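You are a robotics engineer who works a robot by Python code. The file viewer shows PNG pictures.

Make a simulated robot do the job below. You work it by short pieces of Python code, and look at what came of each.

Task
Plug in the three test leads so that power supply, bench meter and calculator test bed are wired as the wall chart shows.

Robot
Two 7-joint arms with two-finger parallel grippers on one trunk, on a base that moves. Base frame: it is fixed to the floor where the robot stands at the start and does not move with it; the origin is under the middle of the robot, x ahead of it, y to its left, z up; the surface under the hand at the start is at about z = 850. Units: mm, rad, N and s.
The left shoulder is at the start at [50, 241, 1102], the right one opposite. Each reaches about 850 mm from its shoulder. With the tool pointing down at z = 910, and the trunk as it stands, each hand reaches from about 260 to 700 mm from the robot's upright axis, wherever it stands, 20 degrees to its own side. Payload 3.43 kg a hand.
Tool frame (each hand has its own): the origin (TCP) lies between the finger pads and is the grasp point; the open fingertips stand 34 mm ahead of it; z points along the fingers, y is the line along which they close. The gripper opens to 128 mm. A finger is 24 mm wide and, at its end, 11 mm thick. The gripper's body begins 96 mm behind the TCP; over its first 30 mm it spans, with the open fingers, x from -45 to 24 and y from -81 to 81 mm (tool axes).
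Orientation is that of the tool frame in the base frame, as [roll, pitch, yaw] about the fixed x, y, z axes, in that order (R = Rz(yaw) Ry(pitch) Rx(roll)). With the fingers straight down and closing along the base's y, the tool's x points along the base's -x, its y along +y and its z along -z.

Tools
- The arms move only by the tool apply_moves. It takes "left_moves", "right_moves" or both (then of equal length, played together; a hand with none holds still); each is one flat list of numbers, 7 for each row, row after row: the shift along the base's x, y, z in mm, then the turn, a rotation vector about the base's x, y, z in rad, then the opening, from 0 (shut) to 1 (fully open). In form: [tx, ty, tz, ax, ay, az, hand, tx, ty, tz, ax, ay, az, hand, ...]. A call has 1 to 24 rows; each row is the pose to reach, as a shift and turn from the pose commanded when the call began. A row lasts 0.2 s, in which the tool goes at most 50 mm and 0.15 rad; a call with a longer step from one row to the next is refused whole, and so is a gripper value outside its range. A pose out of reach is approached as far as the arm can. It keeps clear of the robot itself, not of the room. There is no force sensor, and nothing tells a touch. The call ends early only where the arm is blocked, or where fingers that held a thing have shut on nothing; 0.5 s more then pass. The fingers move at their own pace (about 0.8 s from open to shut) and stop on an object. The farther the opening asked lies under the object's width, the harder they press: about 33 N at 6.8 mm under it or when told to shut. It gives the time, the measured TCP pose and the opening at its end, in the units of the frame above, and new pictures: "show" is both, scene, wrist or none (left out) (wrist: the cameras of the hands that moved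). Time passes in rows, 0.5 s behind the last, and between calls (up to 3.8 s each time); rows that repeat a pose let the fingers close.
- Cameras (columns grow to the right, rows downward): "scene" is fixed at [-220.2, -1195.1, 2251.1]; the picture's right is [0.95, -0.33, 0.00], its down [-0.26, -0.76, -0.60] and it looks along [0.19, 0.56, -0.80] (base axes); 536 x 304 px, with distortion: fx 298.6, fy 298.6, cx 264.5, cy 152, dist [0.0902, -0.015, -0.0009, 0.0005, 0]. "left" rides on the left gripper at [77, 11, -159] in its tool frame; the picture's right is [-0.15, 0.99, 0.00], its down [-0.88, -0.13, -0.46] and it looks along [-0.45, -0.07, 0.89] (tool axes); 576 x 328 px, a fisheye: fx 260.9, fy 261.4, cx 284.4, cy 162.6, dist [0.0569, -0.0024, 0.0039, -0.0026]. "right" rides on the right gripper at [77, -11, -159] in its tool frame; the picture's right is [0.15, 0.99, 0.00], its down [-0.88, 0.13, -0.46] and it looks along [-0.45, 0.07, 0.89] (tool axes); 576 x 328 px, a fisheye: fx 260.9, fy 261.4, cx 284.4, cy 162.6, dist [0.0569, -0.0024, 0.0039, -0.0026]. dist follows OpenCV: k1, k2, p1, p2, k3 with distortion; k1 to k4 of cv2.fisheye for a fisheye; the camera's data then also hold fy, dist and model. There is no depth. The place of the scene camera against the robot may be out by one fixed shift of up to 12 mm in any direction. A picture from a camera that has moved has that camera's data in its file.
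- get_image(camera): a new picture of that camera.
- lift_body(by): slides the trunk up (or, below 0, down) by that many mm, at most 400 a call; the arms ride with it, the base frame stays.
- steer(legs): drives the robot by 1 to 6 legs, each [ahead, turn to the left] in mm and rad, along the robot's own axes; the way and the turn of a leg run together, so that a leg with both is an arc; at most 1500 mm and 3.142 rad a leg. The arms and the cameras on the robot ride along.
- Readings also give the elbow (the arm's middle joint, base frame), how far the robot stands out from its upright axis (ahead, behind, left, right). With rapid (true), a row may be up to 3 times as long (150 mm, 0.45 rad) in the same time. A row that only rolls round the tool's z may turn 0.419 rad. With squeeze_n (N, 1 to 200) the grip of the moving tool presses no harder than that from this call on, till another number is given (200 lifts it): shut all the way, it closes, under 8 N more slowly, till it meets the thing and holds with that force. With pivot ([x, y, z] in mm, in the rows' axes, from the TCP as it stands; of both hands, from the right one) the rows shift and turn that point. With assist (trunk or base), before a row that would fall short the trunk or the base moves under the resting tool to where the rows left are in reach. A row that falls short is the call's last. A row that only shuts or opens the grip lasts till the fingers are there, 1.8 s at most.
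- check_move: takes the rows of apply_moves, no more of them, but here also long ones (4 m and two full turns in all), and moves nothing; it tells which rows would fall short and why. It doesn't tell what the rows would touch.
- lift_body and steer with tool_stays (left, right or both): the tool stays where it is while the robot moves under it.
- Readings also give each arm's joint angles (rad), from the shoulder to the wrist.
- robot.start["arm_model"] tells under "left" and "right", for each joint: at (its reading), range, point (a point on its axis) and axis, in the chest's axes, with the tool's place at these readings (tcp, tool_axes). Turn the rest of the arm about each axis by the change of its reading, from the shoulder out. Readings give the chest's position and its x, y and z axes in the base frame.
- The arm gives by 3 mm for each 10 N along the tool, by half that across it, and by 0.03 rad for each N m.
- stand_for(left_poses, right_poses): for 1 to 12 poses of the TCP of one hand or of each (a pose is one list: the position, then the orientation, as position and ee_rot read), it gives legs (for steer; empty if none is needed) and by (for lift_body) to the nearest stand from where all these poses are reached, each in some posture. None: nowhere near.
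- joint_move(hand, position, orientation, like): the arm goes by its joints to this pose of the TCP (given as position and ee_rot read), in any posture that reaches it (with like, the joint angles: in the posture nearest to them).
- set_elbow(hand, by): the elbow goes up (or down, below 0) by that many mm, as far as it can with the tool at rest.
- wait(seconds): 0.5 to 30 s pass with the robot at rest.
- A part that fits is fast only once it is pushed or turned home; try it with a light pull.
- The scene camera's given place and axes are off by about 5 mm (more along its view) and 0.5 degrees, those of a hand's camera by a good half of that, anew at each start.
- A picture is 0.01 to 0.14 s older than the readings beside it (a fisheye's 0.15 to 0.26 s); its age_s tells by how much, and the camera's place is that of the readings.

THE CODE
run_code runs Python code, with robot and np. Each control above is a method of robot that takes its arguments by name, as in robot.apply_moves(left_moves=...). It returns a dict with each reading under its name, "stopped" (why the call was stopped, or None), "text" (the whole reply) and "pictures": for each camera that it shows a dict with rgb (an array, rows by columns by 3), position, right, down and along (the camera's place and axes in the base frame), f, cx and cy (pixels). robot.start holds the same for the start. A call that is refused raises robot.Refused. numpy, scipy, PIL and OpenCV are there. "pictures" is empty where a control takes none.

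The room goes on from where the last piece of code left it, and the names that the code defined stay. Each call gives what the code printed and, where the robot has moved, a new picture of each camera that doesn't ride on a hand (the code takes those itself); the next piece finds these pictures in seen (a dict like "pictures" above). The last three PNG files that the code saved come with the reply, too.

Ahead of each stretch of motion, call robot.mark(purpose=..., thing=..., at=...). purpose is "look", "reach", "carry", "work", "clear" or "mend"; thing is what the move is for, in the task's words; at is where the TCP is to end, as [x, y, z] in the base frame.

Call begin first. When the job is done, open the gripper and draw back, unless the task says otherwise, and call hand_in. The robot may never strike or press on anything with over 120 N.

Request:
begin()

```text
The code runs in /workdir/runs/start0.
clock: 0.0
left_position: [371.2, -41.7, 1223.6]
left_ee_rot: [-3.14, 0.0, 3.141]
left_width: 127.8
left_joint angles: [2.356, -0.058, -1.464, 0.972, 2.243, -2.011, 1.23]
left_elbow: [269.1, 200.6, 1322.7]
right_position: [378.3, -423.3, 1115.0]
right_ee_rot: [3.141, 0.0, 3.138]
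right_width: 128.1
right_joint angles: [-0.14, 2.171, 0.447, 1.62, 2.19, -1.772, 0.295]
right_elbow: [94.2, -490.7, 1279.6]
trunk travel left (down, up): [-273.0, 128.0]
robot x, y, heading: [-2.1, 1.9, 0.0]
stands out: [422.0, 280.0, 295.0, 562.0]
chest position: [-0.3, -0.5, 1102.1]
chest axes: [[1.0, 0.0, 0.0], [0.0, 1.0, 0.0], [0.0, 0.0, 1.0]]
at 0 s; pictures: scene
```

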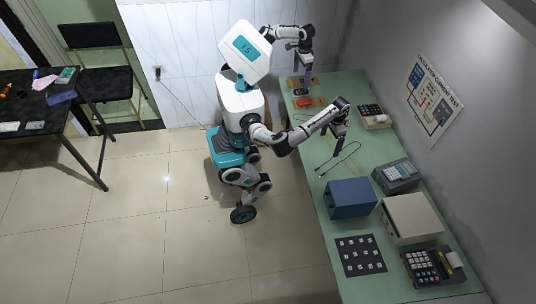

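```python
from PIL import Image
import cv2, json
print(robot.start.keys())
print(robot.start['text'])
print(json.dumps(robot.start['arm_model'], default=str)[:3000])
P={}
for c in ['scene','left','right']:
    r=robot.get_image(camera=c)
    p=r['pictures'][c]; P[c]=p
    print(c,{k:v for k,v in p.items() if k!='rgb'})
    Image.fromarray(p['rgb']).resize((p['rgb'].shape[1]*3,p['rgb'].shape[0]*3),Image.LANCZOS).save(c+'.png')
```

```text
dict_keys(['stopped', 'text', 'clock', 'left_position', 'left_ee_rot', 'left_width', 'left_joint angles', 'left_elbow', 'right_position', 'right_ee_rot', 'right_width', 'right_joint angles', 'right_elbow', 'trunk travel left (down, up)', 'robot x, y, heading', 'stands out', 'chest position', 'chest axes', 'pictures', 'arm_model'])
clock: 0.0
left_position: [371.2, -41.7, 1223.6]
left_ee_rot: [-3.14, 0.0, 3.141]
left_width: 127.8
left_joint angles: [2.356, -0.058, -1.464, 0.972, 2.243, -2.011, 1.23]
left_elbow: [269.1, 200.6, 1322.7]
right_position: [378.3, -423.3, 1115.0]
right_ee_rot: [3.141, 0.0, 3.138]
right_width: 128.1
right_joint angles: [-0.14, 2.171, 0.447, 1.62, 2.19, -1.772, 0.295]
right_elbow: [94.2, -490.7, 1279.6]
trunk travel left (down, up): [-273.0, 128.0]
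robot x, y, heading: [-2.1, 1.9, 0.0]
stands out: [422.0, 280.0, 295.0, 562.0]
chest position: [-0.3, -0.5, 1102.1]
chest axes: [[1.0, 0.0, 0.0], [0.0, 1.0, 0.0], [0.0, 0.0, 1.0]]
{"left": {"at": [2.35567, -0.05794, -1.46485, 0.97285, 2.24345, -2.0101, 1.23063], "range": [[-1.15192, 2.96706], [-0.40143, 2.56563], [-2.56563, 2.56563], [0.03491, 2.51327], [-2.86234, 2.86234], [-2.00713, 2.00713], [-3.00197, 3.00197]], "point": [[50.0, 176.7, 0.0], [50.0, 241.1, 0.0], [115.7, 235.8, 65.6], [266.7, 203.3, 219.4], [308.6, 131.6, 271.5], [370.3, -42.4, 358.3], [370.3, -42.4, 303.3]], "axis": [[0.0, -1.0, 0.0], [-0.7067, 0.0, 0.7075], [-0.7063, 0.058, -0.7055], [0.6984, -0.1056, -0.7079], [-0.3021, 0.8531, -0.4253], [-0.9426, -0.3338, 0.0], [0.0, 0.0, 1.0]], "slides": [false, false, false, false, false, false, false], "tcp": [370.3, -42.4, 122.3], "tool_axes": [[-1.0, -0.0001, 0.0], [-0.0001, 1.0, 0.0], [0.0, 0.0, -1.0]]}, "right": {"at": [-0.1398, 2.17084, 0.44628, 1.61932, 2.19091, -1.77133, 0.29426], "range": [[-1.15192, 2.96706], [-0.40143, 2.56563], [-2.56563, 2.56563], [0.03491, 2.51327], [-2.86234, 2.86234], [-2.00713, 2.00713], [-3.00197, 3.00197]], "point": [[50.0, -176.8, 0.0], [50.0, -241.2, 0.0], [57.3, -317.9, 52.0], [93.3, -492.1, 177.9], [185.8, -481.2, 208.4], [377.2, -423.4, 249.1], [377.2, -423.4, 194.1]], "axis": [[0.0, -1.0, 0.0], [-0.9902, 0.0, 0.1394], [0.0787, -0.8253, 0.5592], [-0.3235, 0.5094, 0.7974], [0.938, 0.2834, 0.1996], [0.2892, -0.9573, 0.0001], [0.0003, 0.0, -1.0]], "slides": [false, false, false, false, false, false, false], "tcp": [377.2, -423.4, 13.1], "tool_axes": [[-1.0, 0.0009, -0.0003], [0.0009, 1.0, 0.0], [0.0003, 0.0, -1.0]]}}
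scene {'position': array([ -220.2, -1195.1,  2251.1]), 'right': array([ 0.9452, -0.3265,  0.    ]), 'down': array([-0.2622, -0.7588, -0.5962]), 'along': array([ 0.1947,  0.5635, -0.8028]), 'f': 298.6, 'cx': 264.5, 'cy': 152.0, 'fy': 298.6, 'dist': array([ 0.0902, -0.015 , -0.0009,  0.0005,  0.    ]), 'model': 'radial', 'age_s': 0.096}
left {'position': array([ 293.8,  -31.6, 1383.1]), 'right': array([ 1.462e-01,  9.892e-01, -4.000e-04]), 'down': array([ 0.8808, -0.13  ,  0.4551]), 'along': array([ 0.4502, -0.067 , -0.8904]), 'f': 260.9, 'cx': 284.4, 'cy': 162.6, 'fy': 261.4, 'dist': array([ 0.0569, -0.0024,  0.0039, -0.0026]), 'model': 'fisheye', 'age_s': 0.214}
right {'position': array([ 300.7, -434.6, 1271.7]), 'right': array([-1.463e-01,  9.893e-01, -3.000e-04]), 'down': array([0.8799, 0.1302, 0.4569]), 'along': array([ 0.4519,  0.0666, -0.8896]), 'f': 260.9, 'cx': 284.4, 'cy': 162.6, 'fy': 261.4, 'dist': array([ 0.0569, -0.0024,  0.0039, -0.0026]), 'model': 'fisheye', 'age_s': 0.227}
at 0 s; pictures: scene.png, left.png, right.png
```

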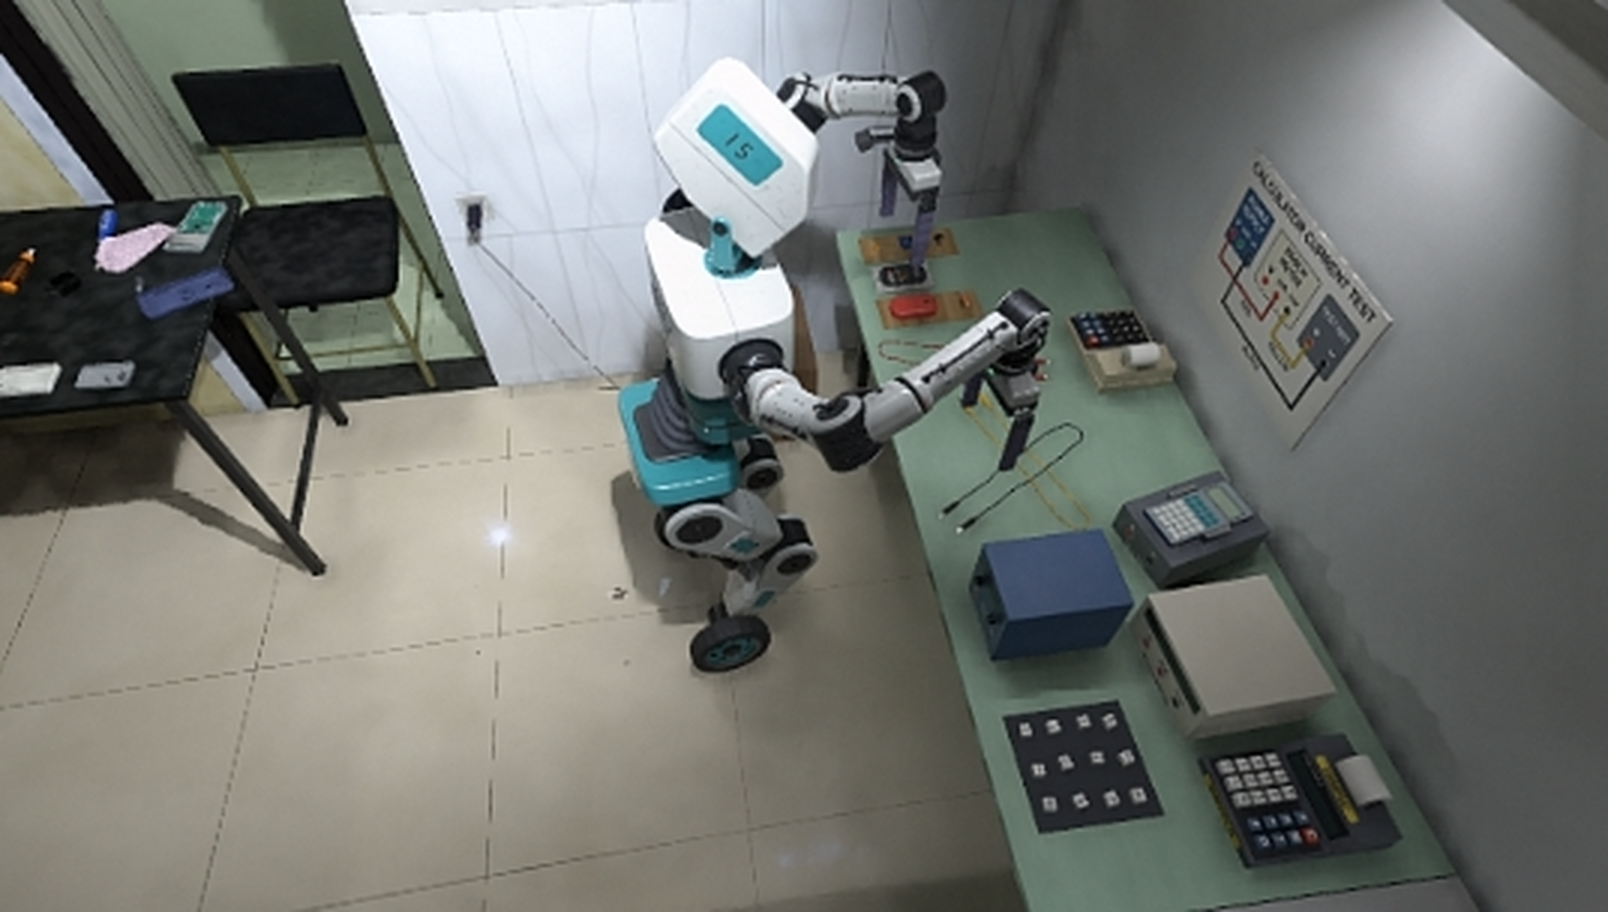

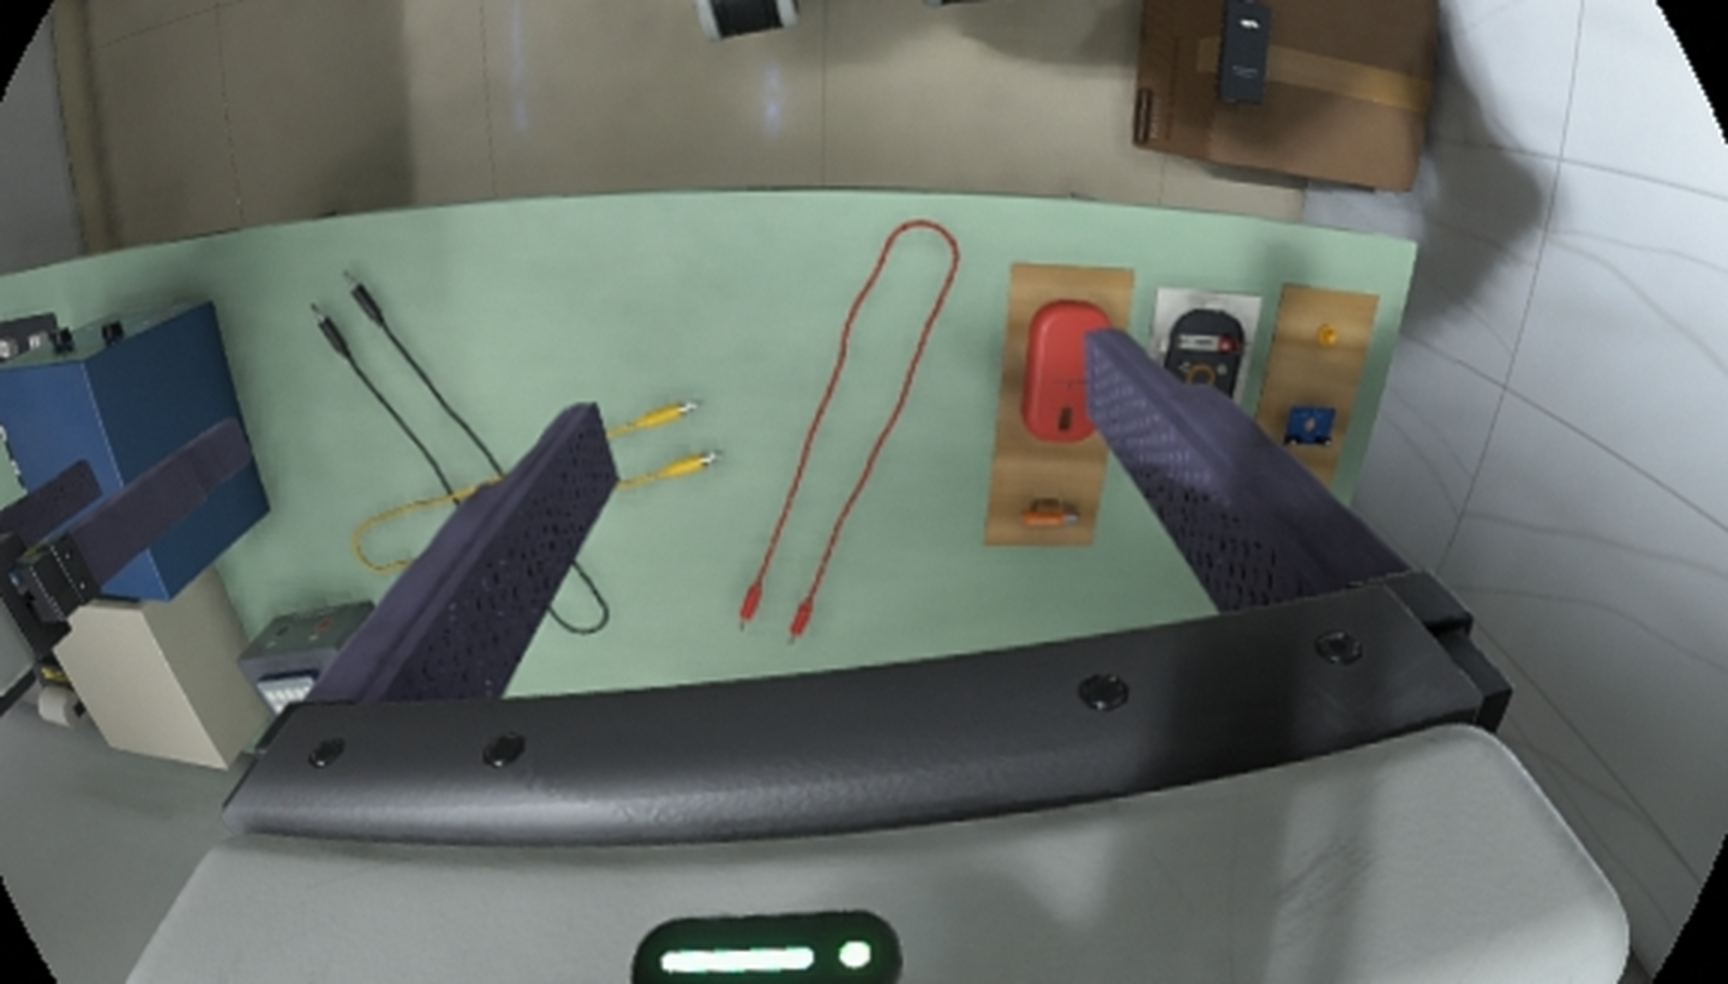

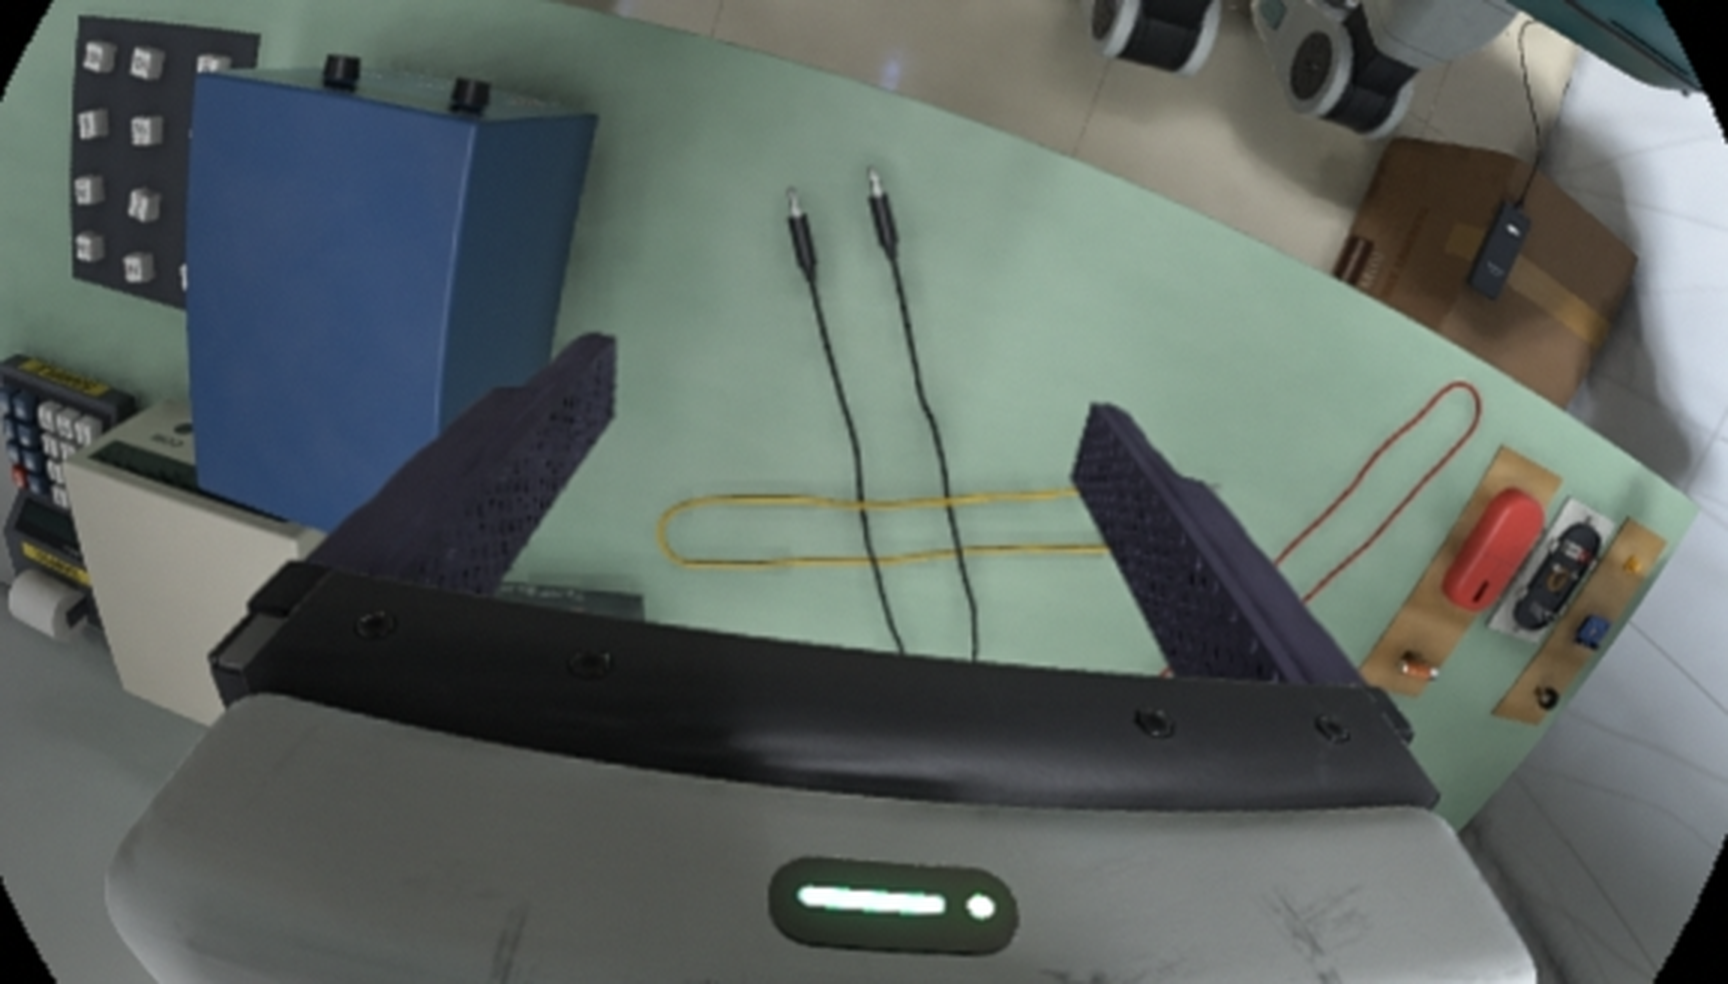

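```python
from scipy.spatial.transform import Rotation as Rot
from PIL import ImageDraw
def Kmat(p): return np.array([[p['f'],0,p['cx']],[0,p['fy'],p['cy']],[0,0,1.]])
def Rc(p): return np.array([p['right'],p['down'],p['along']],float)
def proj(p,X):
    X=np.asarray(X,float); sh=X.shape[:-1]
    c=(X.reshape(-1,3)-p['position'])@Rc(p).T
    if p['model']=='fisheye':
        r=np.hypot(c[:,0],c[:,1]); th=np.arctan2(r,c[:,2]); k=p['dist']
        td=th*(1+k[0]*th**2+k[1]*th**4+k[2]*th**6+k[3]*th**8)
        td=np.where(th>1.5,10,td)
        s=td/np.maximum(r,1e-9)
        uv=np.stack([p['f']*c[:,0]*s+p['cx'],p['fy']*c[:,1]*s+p['cy']],1)
    else:
        x=c[:,0]/c[:,2]; y=c[:,1]/c[:,2]; k1,k2,p1,p2,k3=p['dist']; r2=x*x+y*y
        d=1+k1*r2+k2*r2**2+k3*r2**3
        xd=x*d+2*p1*x*y+p2*(r2+2*x*x); yd=y*d+p1*(r2+2*y*y)+2*p2*x*y
        uv=np.stack([p['f']*xd+p['cx'],p['fy']*yd+p['cy']],1)
    return uv.reshape(sh+(2,))
def ray(p,u,v):
    pt=np.array([[[u,v]]],float)
    if p['model']=='fisheye':
        x=(u-p['cx'])/p['f']; y=(v-p['cy'])/p['fy']; td=np.hypot(x,y); th=td; k=p['dist']
        for _ in range(30):
            f=th*(1+k[0]*th**2+k[1]*th**4+k[2]*th**6+k[3]*th**8)-td
            th-=f/(1+3*k[0]*th**2+5*k[1]*th**4+7*k[2]*th**6+9*k[3]*th**8)
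        d=np.array([x/max(td,1e-9)*np.sin(th),y/max(td,1e-9)*np.sin(th),np.cos(th)])
    else:
        q=cv2.undistortPoints(pt,Kmat(p),np.array(p['dist']))[0,0]
        d=np.array([q[0],q[1],1.]); d/=np.linalg.norm(d)
    d=Rc(p).T@d
    return d/np.linalg.norm(d)
def onz(p,u,v,z):
    d=ray(p,u,v); return p['position']+d*(z-p['position'][2])/d[2]
def onplane(p,u,v,o,n):
    d=ray(p,u,v); n=np.asarray(n,float); return p['position']+d*((np.asarray(o)-p['position'])@n)/(d@n)
def tri(obs):
    A=np.zeros((3,3)); b=np.zeros(3)
    for p,u,v in obs:
        d=ray(p,u,v); M=np.eye(3)-np.outer(d,d); A+=M; b+=M@p['position']
    X=np.linalg.solve(A,b)
    return X,[np.round(proj(p,X)-[u,v],2) for p,u,v in obs]
def rect(p,o,ex,ey,w,h,s):
    # o: top-left, ex right, ey down ; s px per mm
    gx,gy=np.meshgrid(np.arange(int(w*s))/s,np.arange(int(h*s))/s)
    X=np.asarray(o,float)+gx[...,None]*np.asarray(ex,float)+gy[...,None]*np.asarray(ey,float)
    uv=proj(p,X).astype(np.float32)
    return cv2.remap(p['rgb'],uv[...,0],uv[...,1],cv2.INTER_CUBIC)
def top(p,x0,x1,y0,y1,z,s,name,step=50):
    im=Image.fromarray(rect(p,[x1,y1,z],[0,-1,0],[-1,0,0],y1-y0,x1-x0,s)); d=ImageDraw.Draw(im,'RGBA')
    for x in range(int(np.ceil(x0/step)*step),int(x1)+1,step):
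        d.line([(0,(x1-x)*s),(im.width,(x1-x)*s)],fill=(255,255,255,60)); d.text((2,(x1-x)*s),str(x),fill=(255,255,0,255))
    for y in range(int(np.ceil(y0/step)*step),int(y1)+1,step):
        d.line([((y1-y)*s,0),((y1-y)*s,im.height)],fill=(255,255,255,60)); d.text(((y1-y)*s+2,12),str(y),fill=(255,255,0,255))
    im.save(name); return im
def crop(p,u0,v0,u1,v1,s,name,gain=1.0,step=10,marks=None,gamma=1.0):
    a=p['rgb'][v0:v1,u0:u1]
    a=np.clip(255*(a/255.*gain)**gamma,0,255).astype(np.uint8)
    im=Image.fromarray(a).resize(((u1-u0)*s,(v1-v0)*s),Image.BICUBIC); d=ImageDraw.Draw(im,'RGBA')
    if step:
        for u in range(int(np.ceil(u0/step)*step),u1,step):
            x=(u-u0+.5)*s; d.line([(x,0),(x,8)],fill=(255,255,0,255)); d.text((x+2,8),str(u),fill=(255,255,0,255))
        for v in range(int(np.ceil(v0/step)*step),v1,step):
            y=(v-v0+.5)*s; d.line([(0,y),(8,y)],fill=(255,255,0,255)); d.text((10,y-4),str(v),fill=(255,255,0,255))
    if marks is not None:
        for u,v in marks:
            x=(u-u0+.5)*s; y=(v-v0+.5)*s; d.ellipse([x-2,y-2,x+2,y+2],fill=(255,0,255,255))
    if name: im.save(name)
    return im
P0=dict(P)
crop(P0['scene'],390,42,472,155,10,'a.png')
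crop(P0['scene'],310,145,460,260,9,'b.png',gamma=0.7)
top(P0['scene'],150,950,-1300,500,850,0.9,'c.png',100)
```

```text
at 0 s; pictures: a.png, b.png, c.png
```

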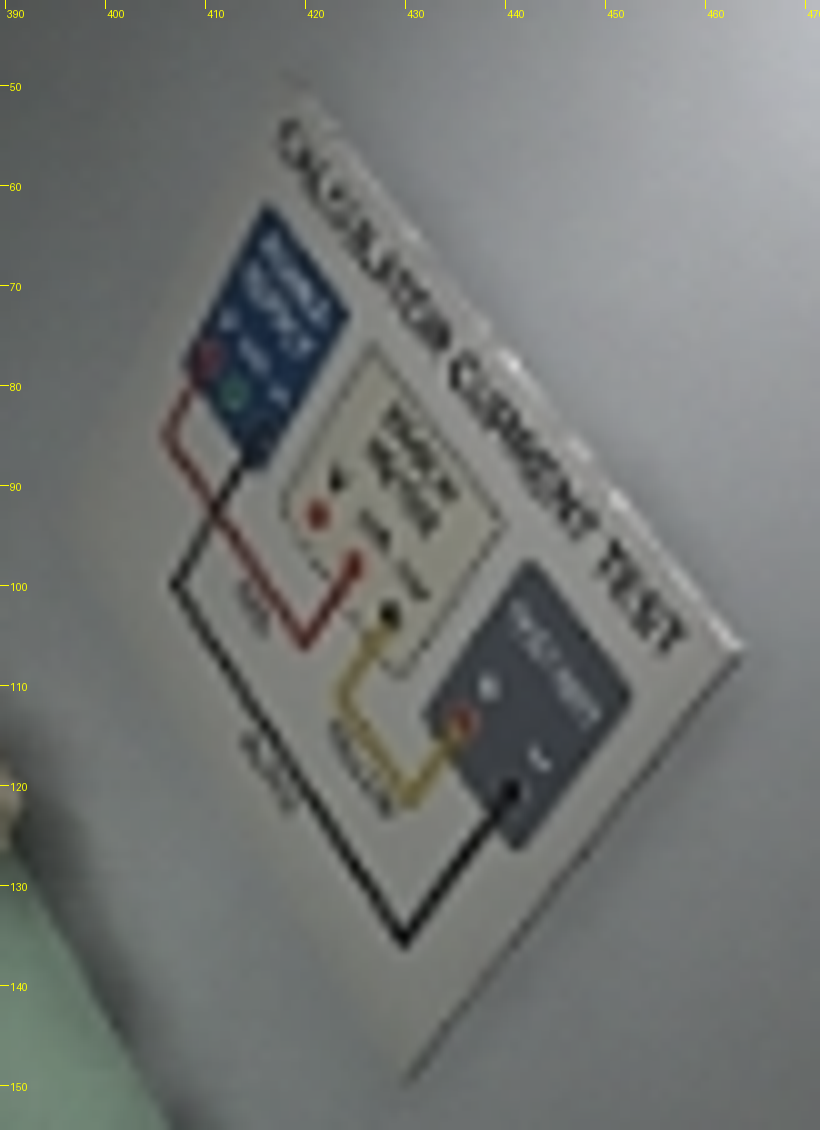

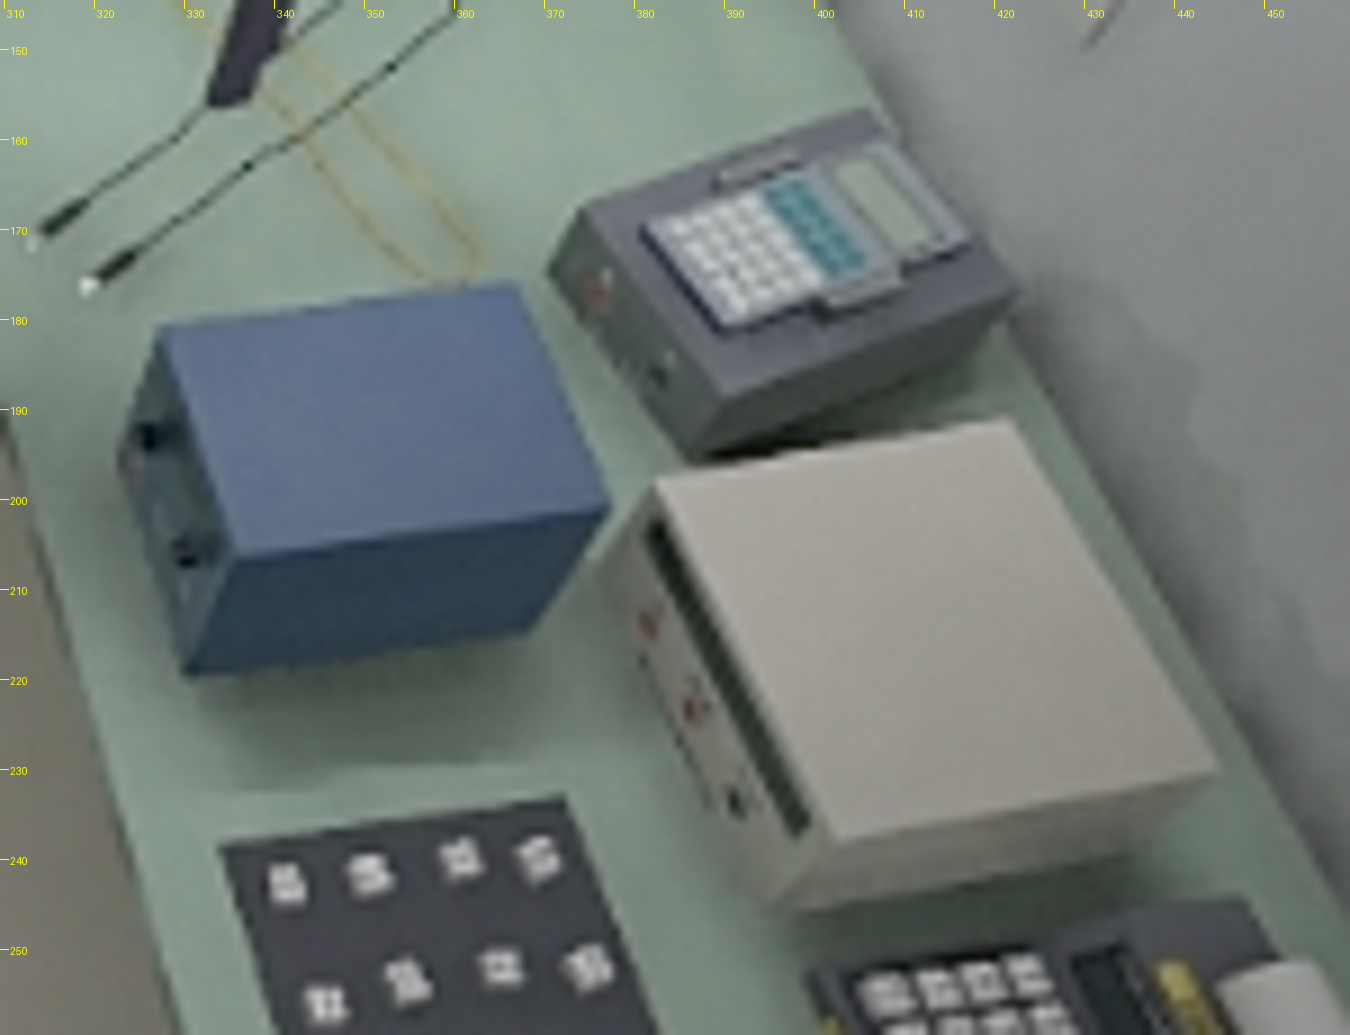

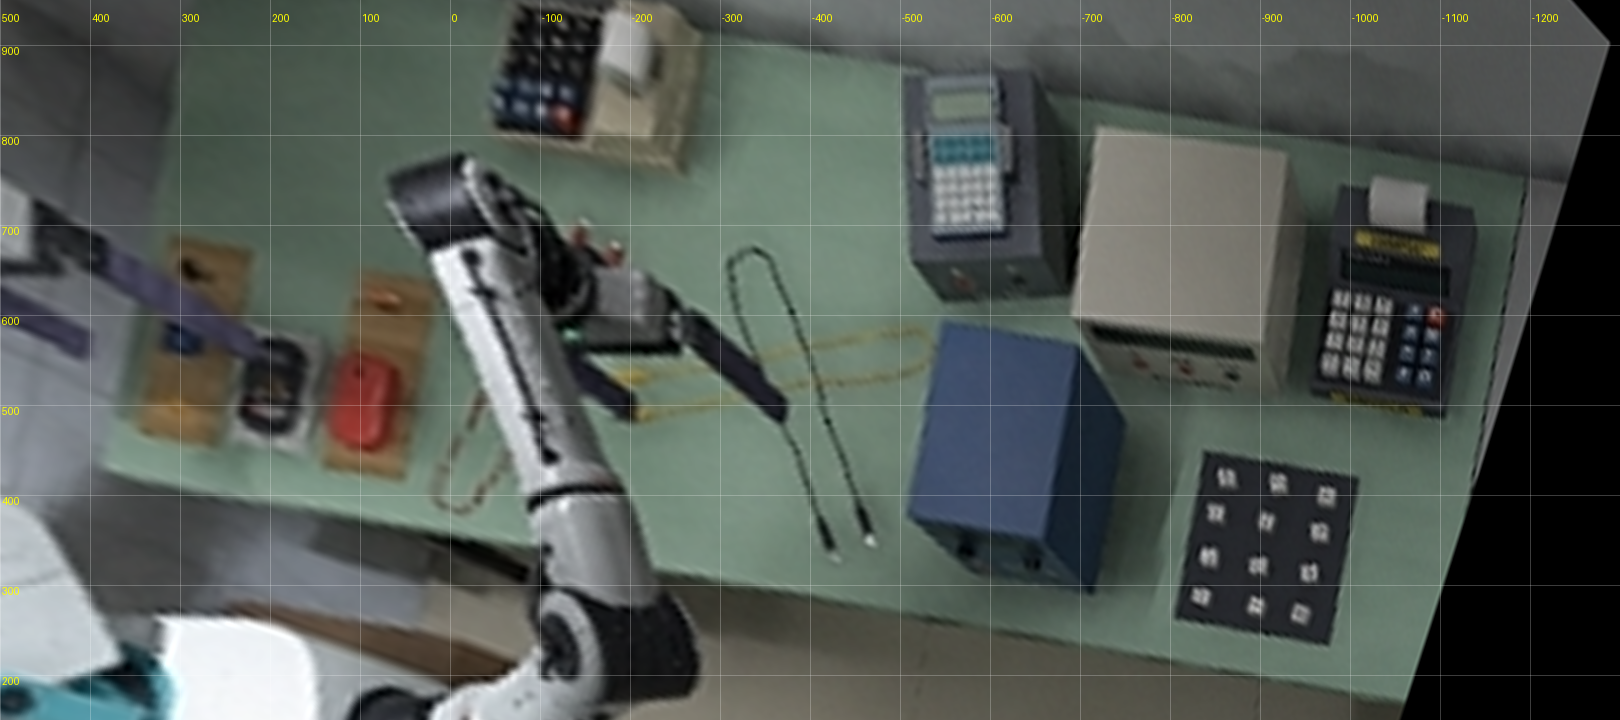

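```python
from scipy.optimize import least_squares
S=P0['scene'];Lp=P0['left'];Rp=P0['right']
def b2(x,y): return (310+x/9-.5,145+y/9-.5)
def t3(x,y): return (x/3-.5,y/3-.5)
def boxpts(q):
    x,y,a,w,d,h=q
    ex=np.array([np.cos(a),np.sin(a),0]); ey=np.array([-np.sin(a),np.cos(a),0]); o=np.array([x,y,850.])
    return lambda i,j,k: o+ex*d*i+ey*w*j/2+np.array([0,0,h*k+3*(1-k)])
def fitbox(obs,q0):
    def f(q):
        g=boxpts(q); return np.concatenate([proj(p,g(*ijk))-uv for p,ijk,uv in obs])
    r=least_squares(f,q0); print(np.round(r.x,3),np.round(r.fun,1)); return r.x
ps=fitbox([(S,(0,1,1),b2(160,326)),(S,(0,-1,1),b2(238,556)),(S,(1,1,1),b2(514,283)),(S,(1,-1,1),b2(611,505)),(S,(0,-1,0),b2(185,678)),(S,(1,-1,0),b2(528,632)),(S,(0,1,0),b2(118,455)),
 (Rp,(0,1,1),t3(474,121)),(Rp,(0,-1,1),t3(196,73)),(Rp,(0,1,0),t3(597,116)),(Rp,(1,-1,1),t3(198,488)),
 (Lp,(0,1,0),t3(213,302)),(Lp,(0,1,1),t3(83,361)),(Lp,(1,1,1),t3(166,599)),(Lp,(1,1,0),t3(270,511))],[320,-650,-.17,130,200,150])
mt=fitbox([(S,(0,1,1),b2(655,480)),(S,(0,-1,1),b2(838,840)),(S,(1,1,1),b2(1008,419)),(S,(1,-1,1),b2(1216,768)),(S,(0,-1,0),b2(770,915)),(S,(1,-1,0),b2(1130,848)),(S,(0,1,0),b2(597,565))],[530,-840,-.1,200,200,100])
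tb=fitbox([(S,(0,1,1),b2(582,208)),(S,(0,-1,1),b2(728,398)),(S,(1,1,1),b2(868,107)),(S,(1,-1,1),b2(1020,290)),(S,(0,-1,0),b2(690,462)),(S,(0,1,0),b2(547,270))],[620,-620,0,140,180,60])
top(Lp,250,850,-700,200,853,1.8,'a.png')
top(Rp,200,750,-900,-100,853,2,'b.png')
for nm,o in {'k1':[(Rp,*t3(791,189)),(Lp,*t3(313,304)),(S,*b2(82,291))],'k2':[(Rp,*t3(871,168)),(Lp,*t3(346,271)),(S,*b2(26,248))],'corner':[(Rp,*t3(1698,512)),(Lp,*t3(1415,243)),(S,*t3(837,233))]}.items():
    print(nm,tri(o),tri(o[:2]))
```

```text
[ 3.03858e+02 -6.39329e+02 -1.69000e-01  1.35615e+02  1.97049e+02
  1.44031e+02] [-0.7 -0.7 -0.8 -1.3 -0.9 -1.4 -0.8 -1.6 -0.2 -1.9 -0.  -2.4 -0.5 -1.1
 -1.6 -0.  -1.  -1.3 -2.3 -1.  -1.2 -1.5  0.9  1.4  2.8  0.7  3.2  0.5
  0.8  1.2]
[ 5.25308e+02 -8.25963e+02 -1.32000e-01  1.98160e+02  1.95592e+02
  1.03418e+02] [ 0.   0.1  0.1  0.1 -0.3 -0.   0.6  0.3 -0.3 -0.3 -0.3 -0.3  0.2  0. ]
[ 6.18351e+02 -6.17007e+02  4.80000e-02  1.37317e+02  1.93914e+02
  7.30770e+01] [ 0.1 -0.1  0.1  0.1 -0.3  0.1  0.4  0.  -0.3 -0.3  0.2  0.1]
k1 (array([ 342.51354562, -466.51268256,  852.022037  ]), [array([-2.77, -1.76]), array([1.24, 1.33]), array([-0.5 , -0.46])]) (array([ 340.73408208, -461.09346693,  861.89563657]), [array([ 0.32, -1.88]), array([0.29, 1.23])])
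k2 (array([ 325.15953769, -426.38491255,  850.44998003]), [array([-2.43, -2.24]), array([1.17, 1.27]), array([-0.29, -0.49])]) (array([ 324.31360846, -422.30352548,  859.12388551]), [array([ 0.36, -2.04]), array([0.34, 1.36])])
corner (array([423.63287821, 386.66933304, 848.07354685]), [array([0.65, 0.09]), array([-1.43,  3.39]), array([-1.08,  0.15])]) (array([421.80696794, 397.11163399, 839.86753218]), [array([ 0.48, -1.42]), array([-0.02,  1.76])])
at 0 s; pictures: a.png, b.png
```

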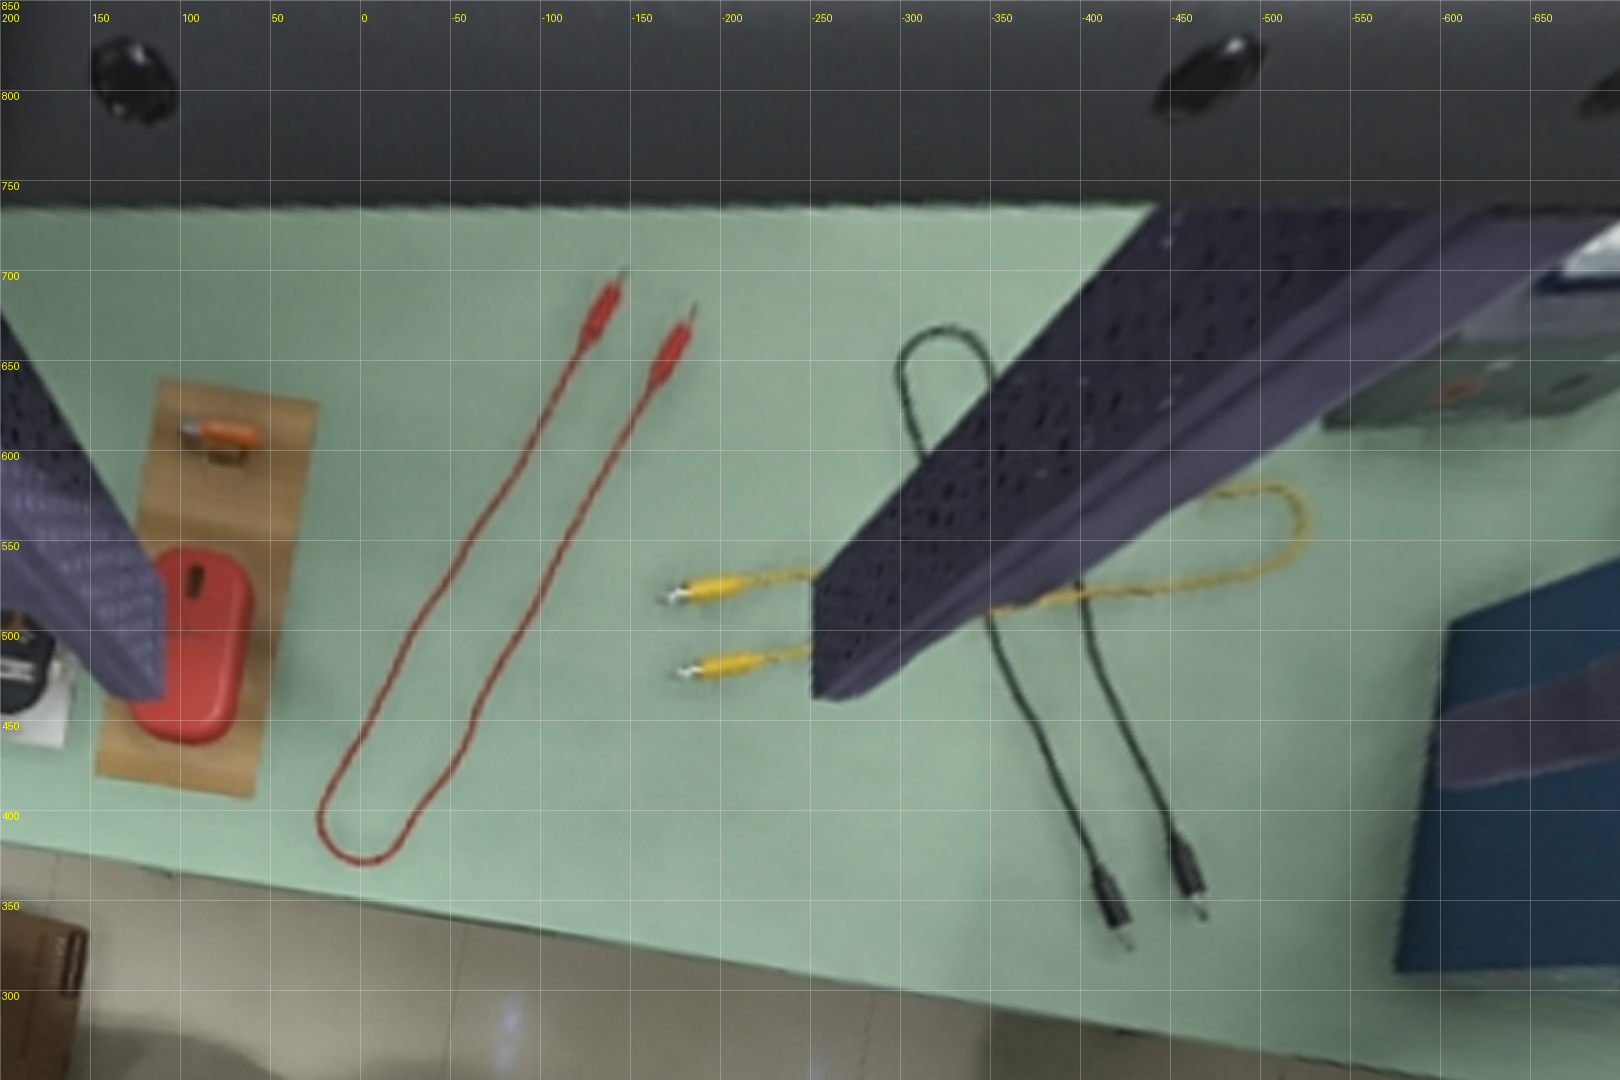

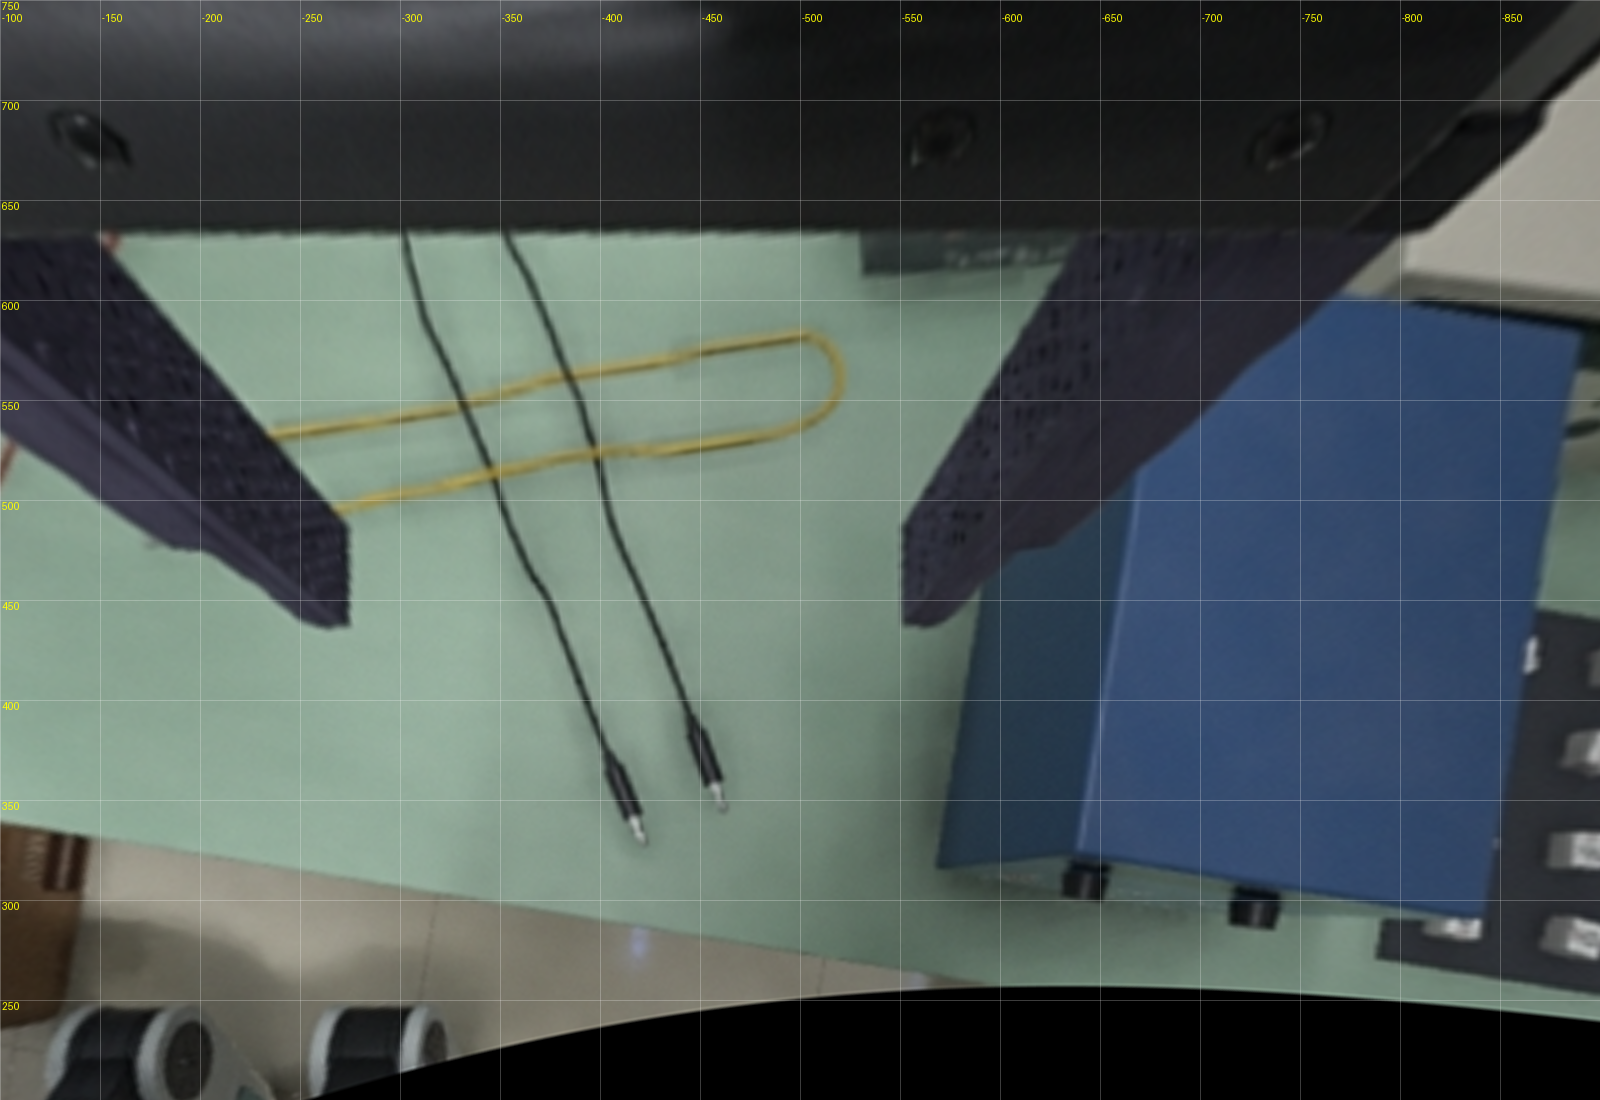

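```python
def avg(cam,n=8):
    ps_=[robot.get_image(camera=cam)['pictures'][cam] for _ in range(n)]
    p=dict(ps_[-1]); a=np.mean([q['rgb'].astype(np.float32) for q in ps_],0); p['rgbf']=a; p['rgb']=np.clip(a+.5,0,255).astype(np.uint8)
    p['sd']=float(np.std(ps_[0]['rgb'].astype(float)-ps_[-1]['rgb'])); p['allpos']=np.array([q['position'] for q in ps_])
    return p
Sa=avg('scene',12); print(Sa['sd'])
Ra=avg('right',6); print(Ra['sd'],Ra['allpos'])
La=avg('left',6)
r=robot.get_image(camera='right'); print(r.keys(), r['text'])
# chart by homography
src=np.float32([[418.3,48.8],[464,106.5],[430,150],[393.5,88]]); dst=np.float32([[0,0],[1200,0],[1200,850],[0,850]])
H=cv2.getPerspectiveTransform(src,dst)
w=cv2.warpPerspective(Sa['rgbf'],H,(1200,850),flags=cv2.INTER_LANCZOS4)
Image.fromarray(np.clip(w*1.6,0,255).astype(np.uint8)).save('a.png')
crop(Ra,150,40,330,180,7,'b.png',gamma=.7)
crop(Sa,190,60,340,240,6,'c.png',gamma=.7)
AM=robot.start['arm_model']
def fk(q,h='right'):
    m=AM[h]; R=np.eye(3); t=np.zeros(3); pts=[]; axs=[]
    for i in range(7):
        a=np.array(m['axis'][i]); a=a/np.linalg.norm(a); p=np.array(m['point'][i])
        pts.append(R@p+t); axs.append(R@a)
        th=q[i]-m['at'][i]; K=np.array([[0,-a[2],a[1]],[a[2],0,-a[0]],[-a[1],a[0],0]])
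        Ri=np.eye(3)+np.sin(th)*K+(1-np.cos(th))*K@K
        t=R@(p-Ri@p)+t; R=R@Ri
    return R@np.array(m['tcp'])+t, R@np.array(m['tool_axes']).T, np.array(pts), np.array(axs)
def toolR(head,tilt):
    return Rot.from_euler('z',head).as_matrix()@Rot.from_euler('y',-tilt).as_matrix()@np.diag([-1.,1,-1])
print(toolR(0,.3))
D=np.radians
def tcp_for(c,head,tilt):
    R=toolR(head,tilt); return np.array(c,float)-R[:,2]*29,R
poses={'R1':tcp_for([677,-134,855],D(-28),D(22)),'R2':tcp_for([655,-172,855],D(-28),D(12)),
'Y1':tcp_for([523,-197,855],D(99),D(12)),'Y2':tcp_for([481,-204,855],D(99),D(12)),
'K1':tcp_for([372,-452,855],D(-157),D(22)),'K2':tcp_for([355,-412,855],D(-157),D(10)),
'P+':tcp_for([255,-592,885],-.169,D(22)),'P-':tcp_for([245,-668,885],-.169,D(22)),
'Bi':tcp_for([600,-570,885],.048,D(12)),'Bo':tcp_for([602,-635,885],.048,D(10)),
'mA':tcp_for([508,-818,885],-.132,D(12)),'COM':tcp_for([502,-868,885],-.132,D(12))}
pl=[list(p)+list(Rot.from_matrix(R).as_euler('xyz')) for p,R in poses.values()]
print(robot.stand_for(right_poses=pl))
```

```text
1.0801070498456493
2.220474261643911 [[ 300.7 -434.6 1271.7]
 [ 300.7 -434.6 1271.7]
 [ 300.7 -434.6 1271.7]
 [ 300.7 -434.6 1271.7]
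 [ 300.7 -434.6 1271.7]
 [ 300.7 -434.6 1271.7]]
dict_keys(['stopped', 'text', 'taken', 'pictures']) taken
[[-0.95533649  0.          0.29552021]
 [ 0.          1.          0.        ]
 [-0.29552021  0.         -0.95533649]]
{'stopped': None, 'text': 'legs: [[0.0, -1.107], [167.7, 0.0], [0.0, 1.368]]\nby: -100.0', 'legs': [[0.0, -1.107], [167.7, 0.0], [0.0, 1.368]], 'by': -100.0, 'pictures': {}}
at 0 s; pictures: scene, a.png, b.png, c.png
```

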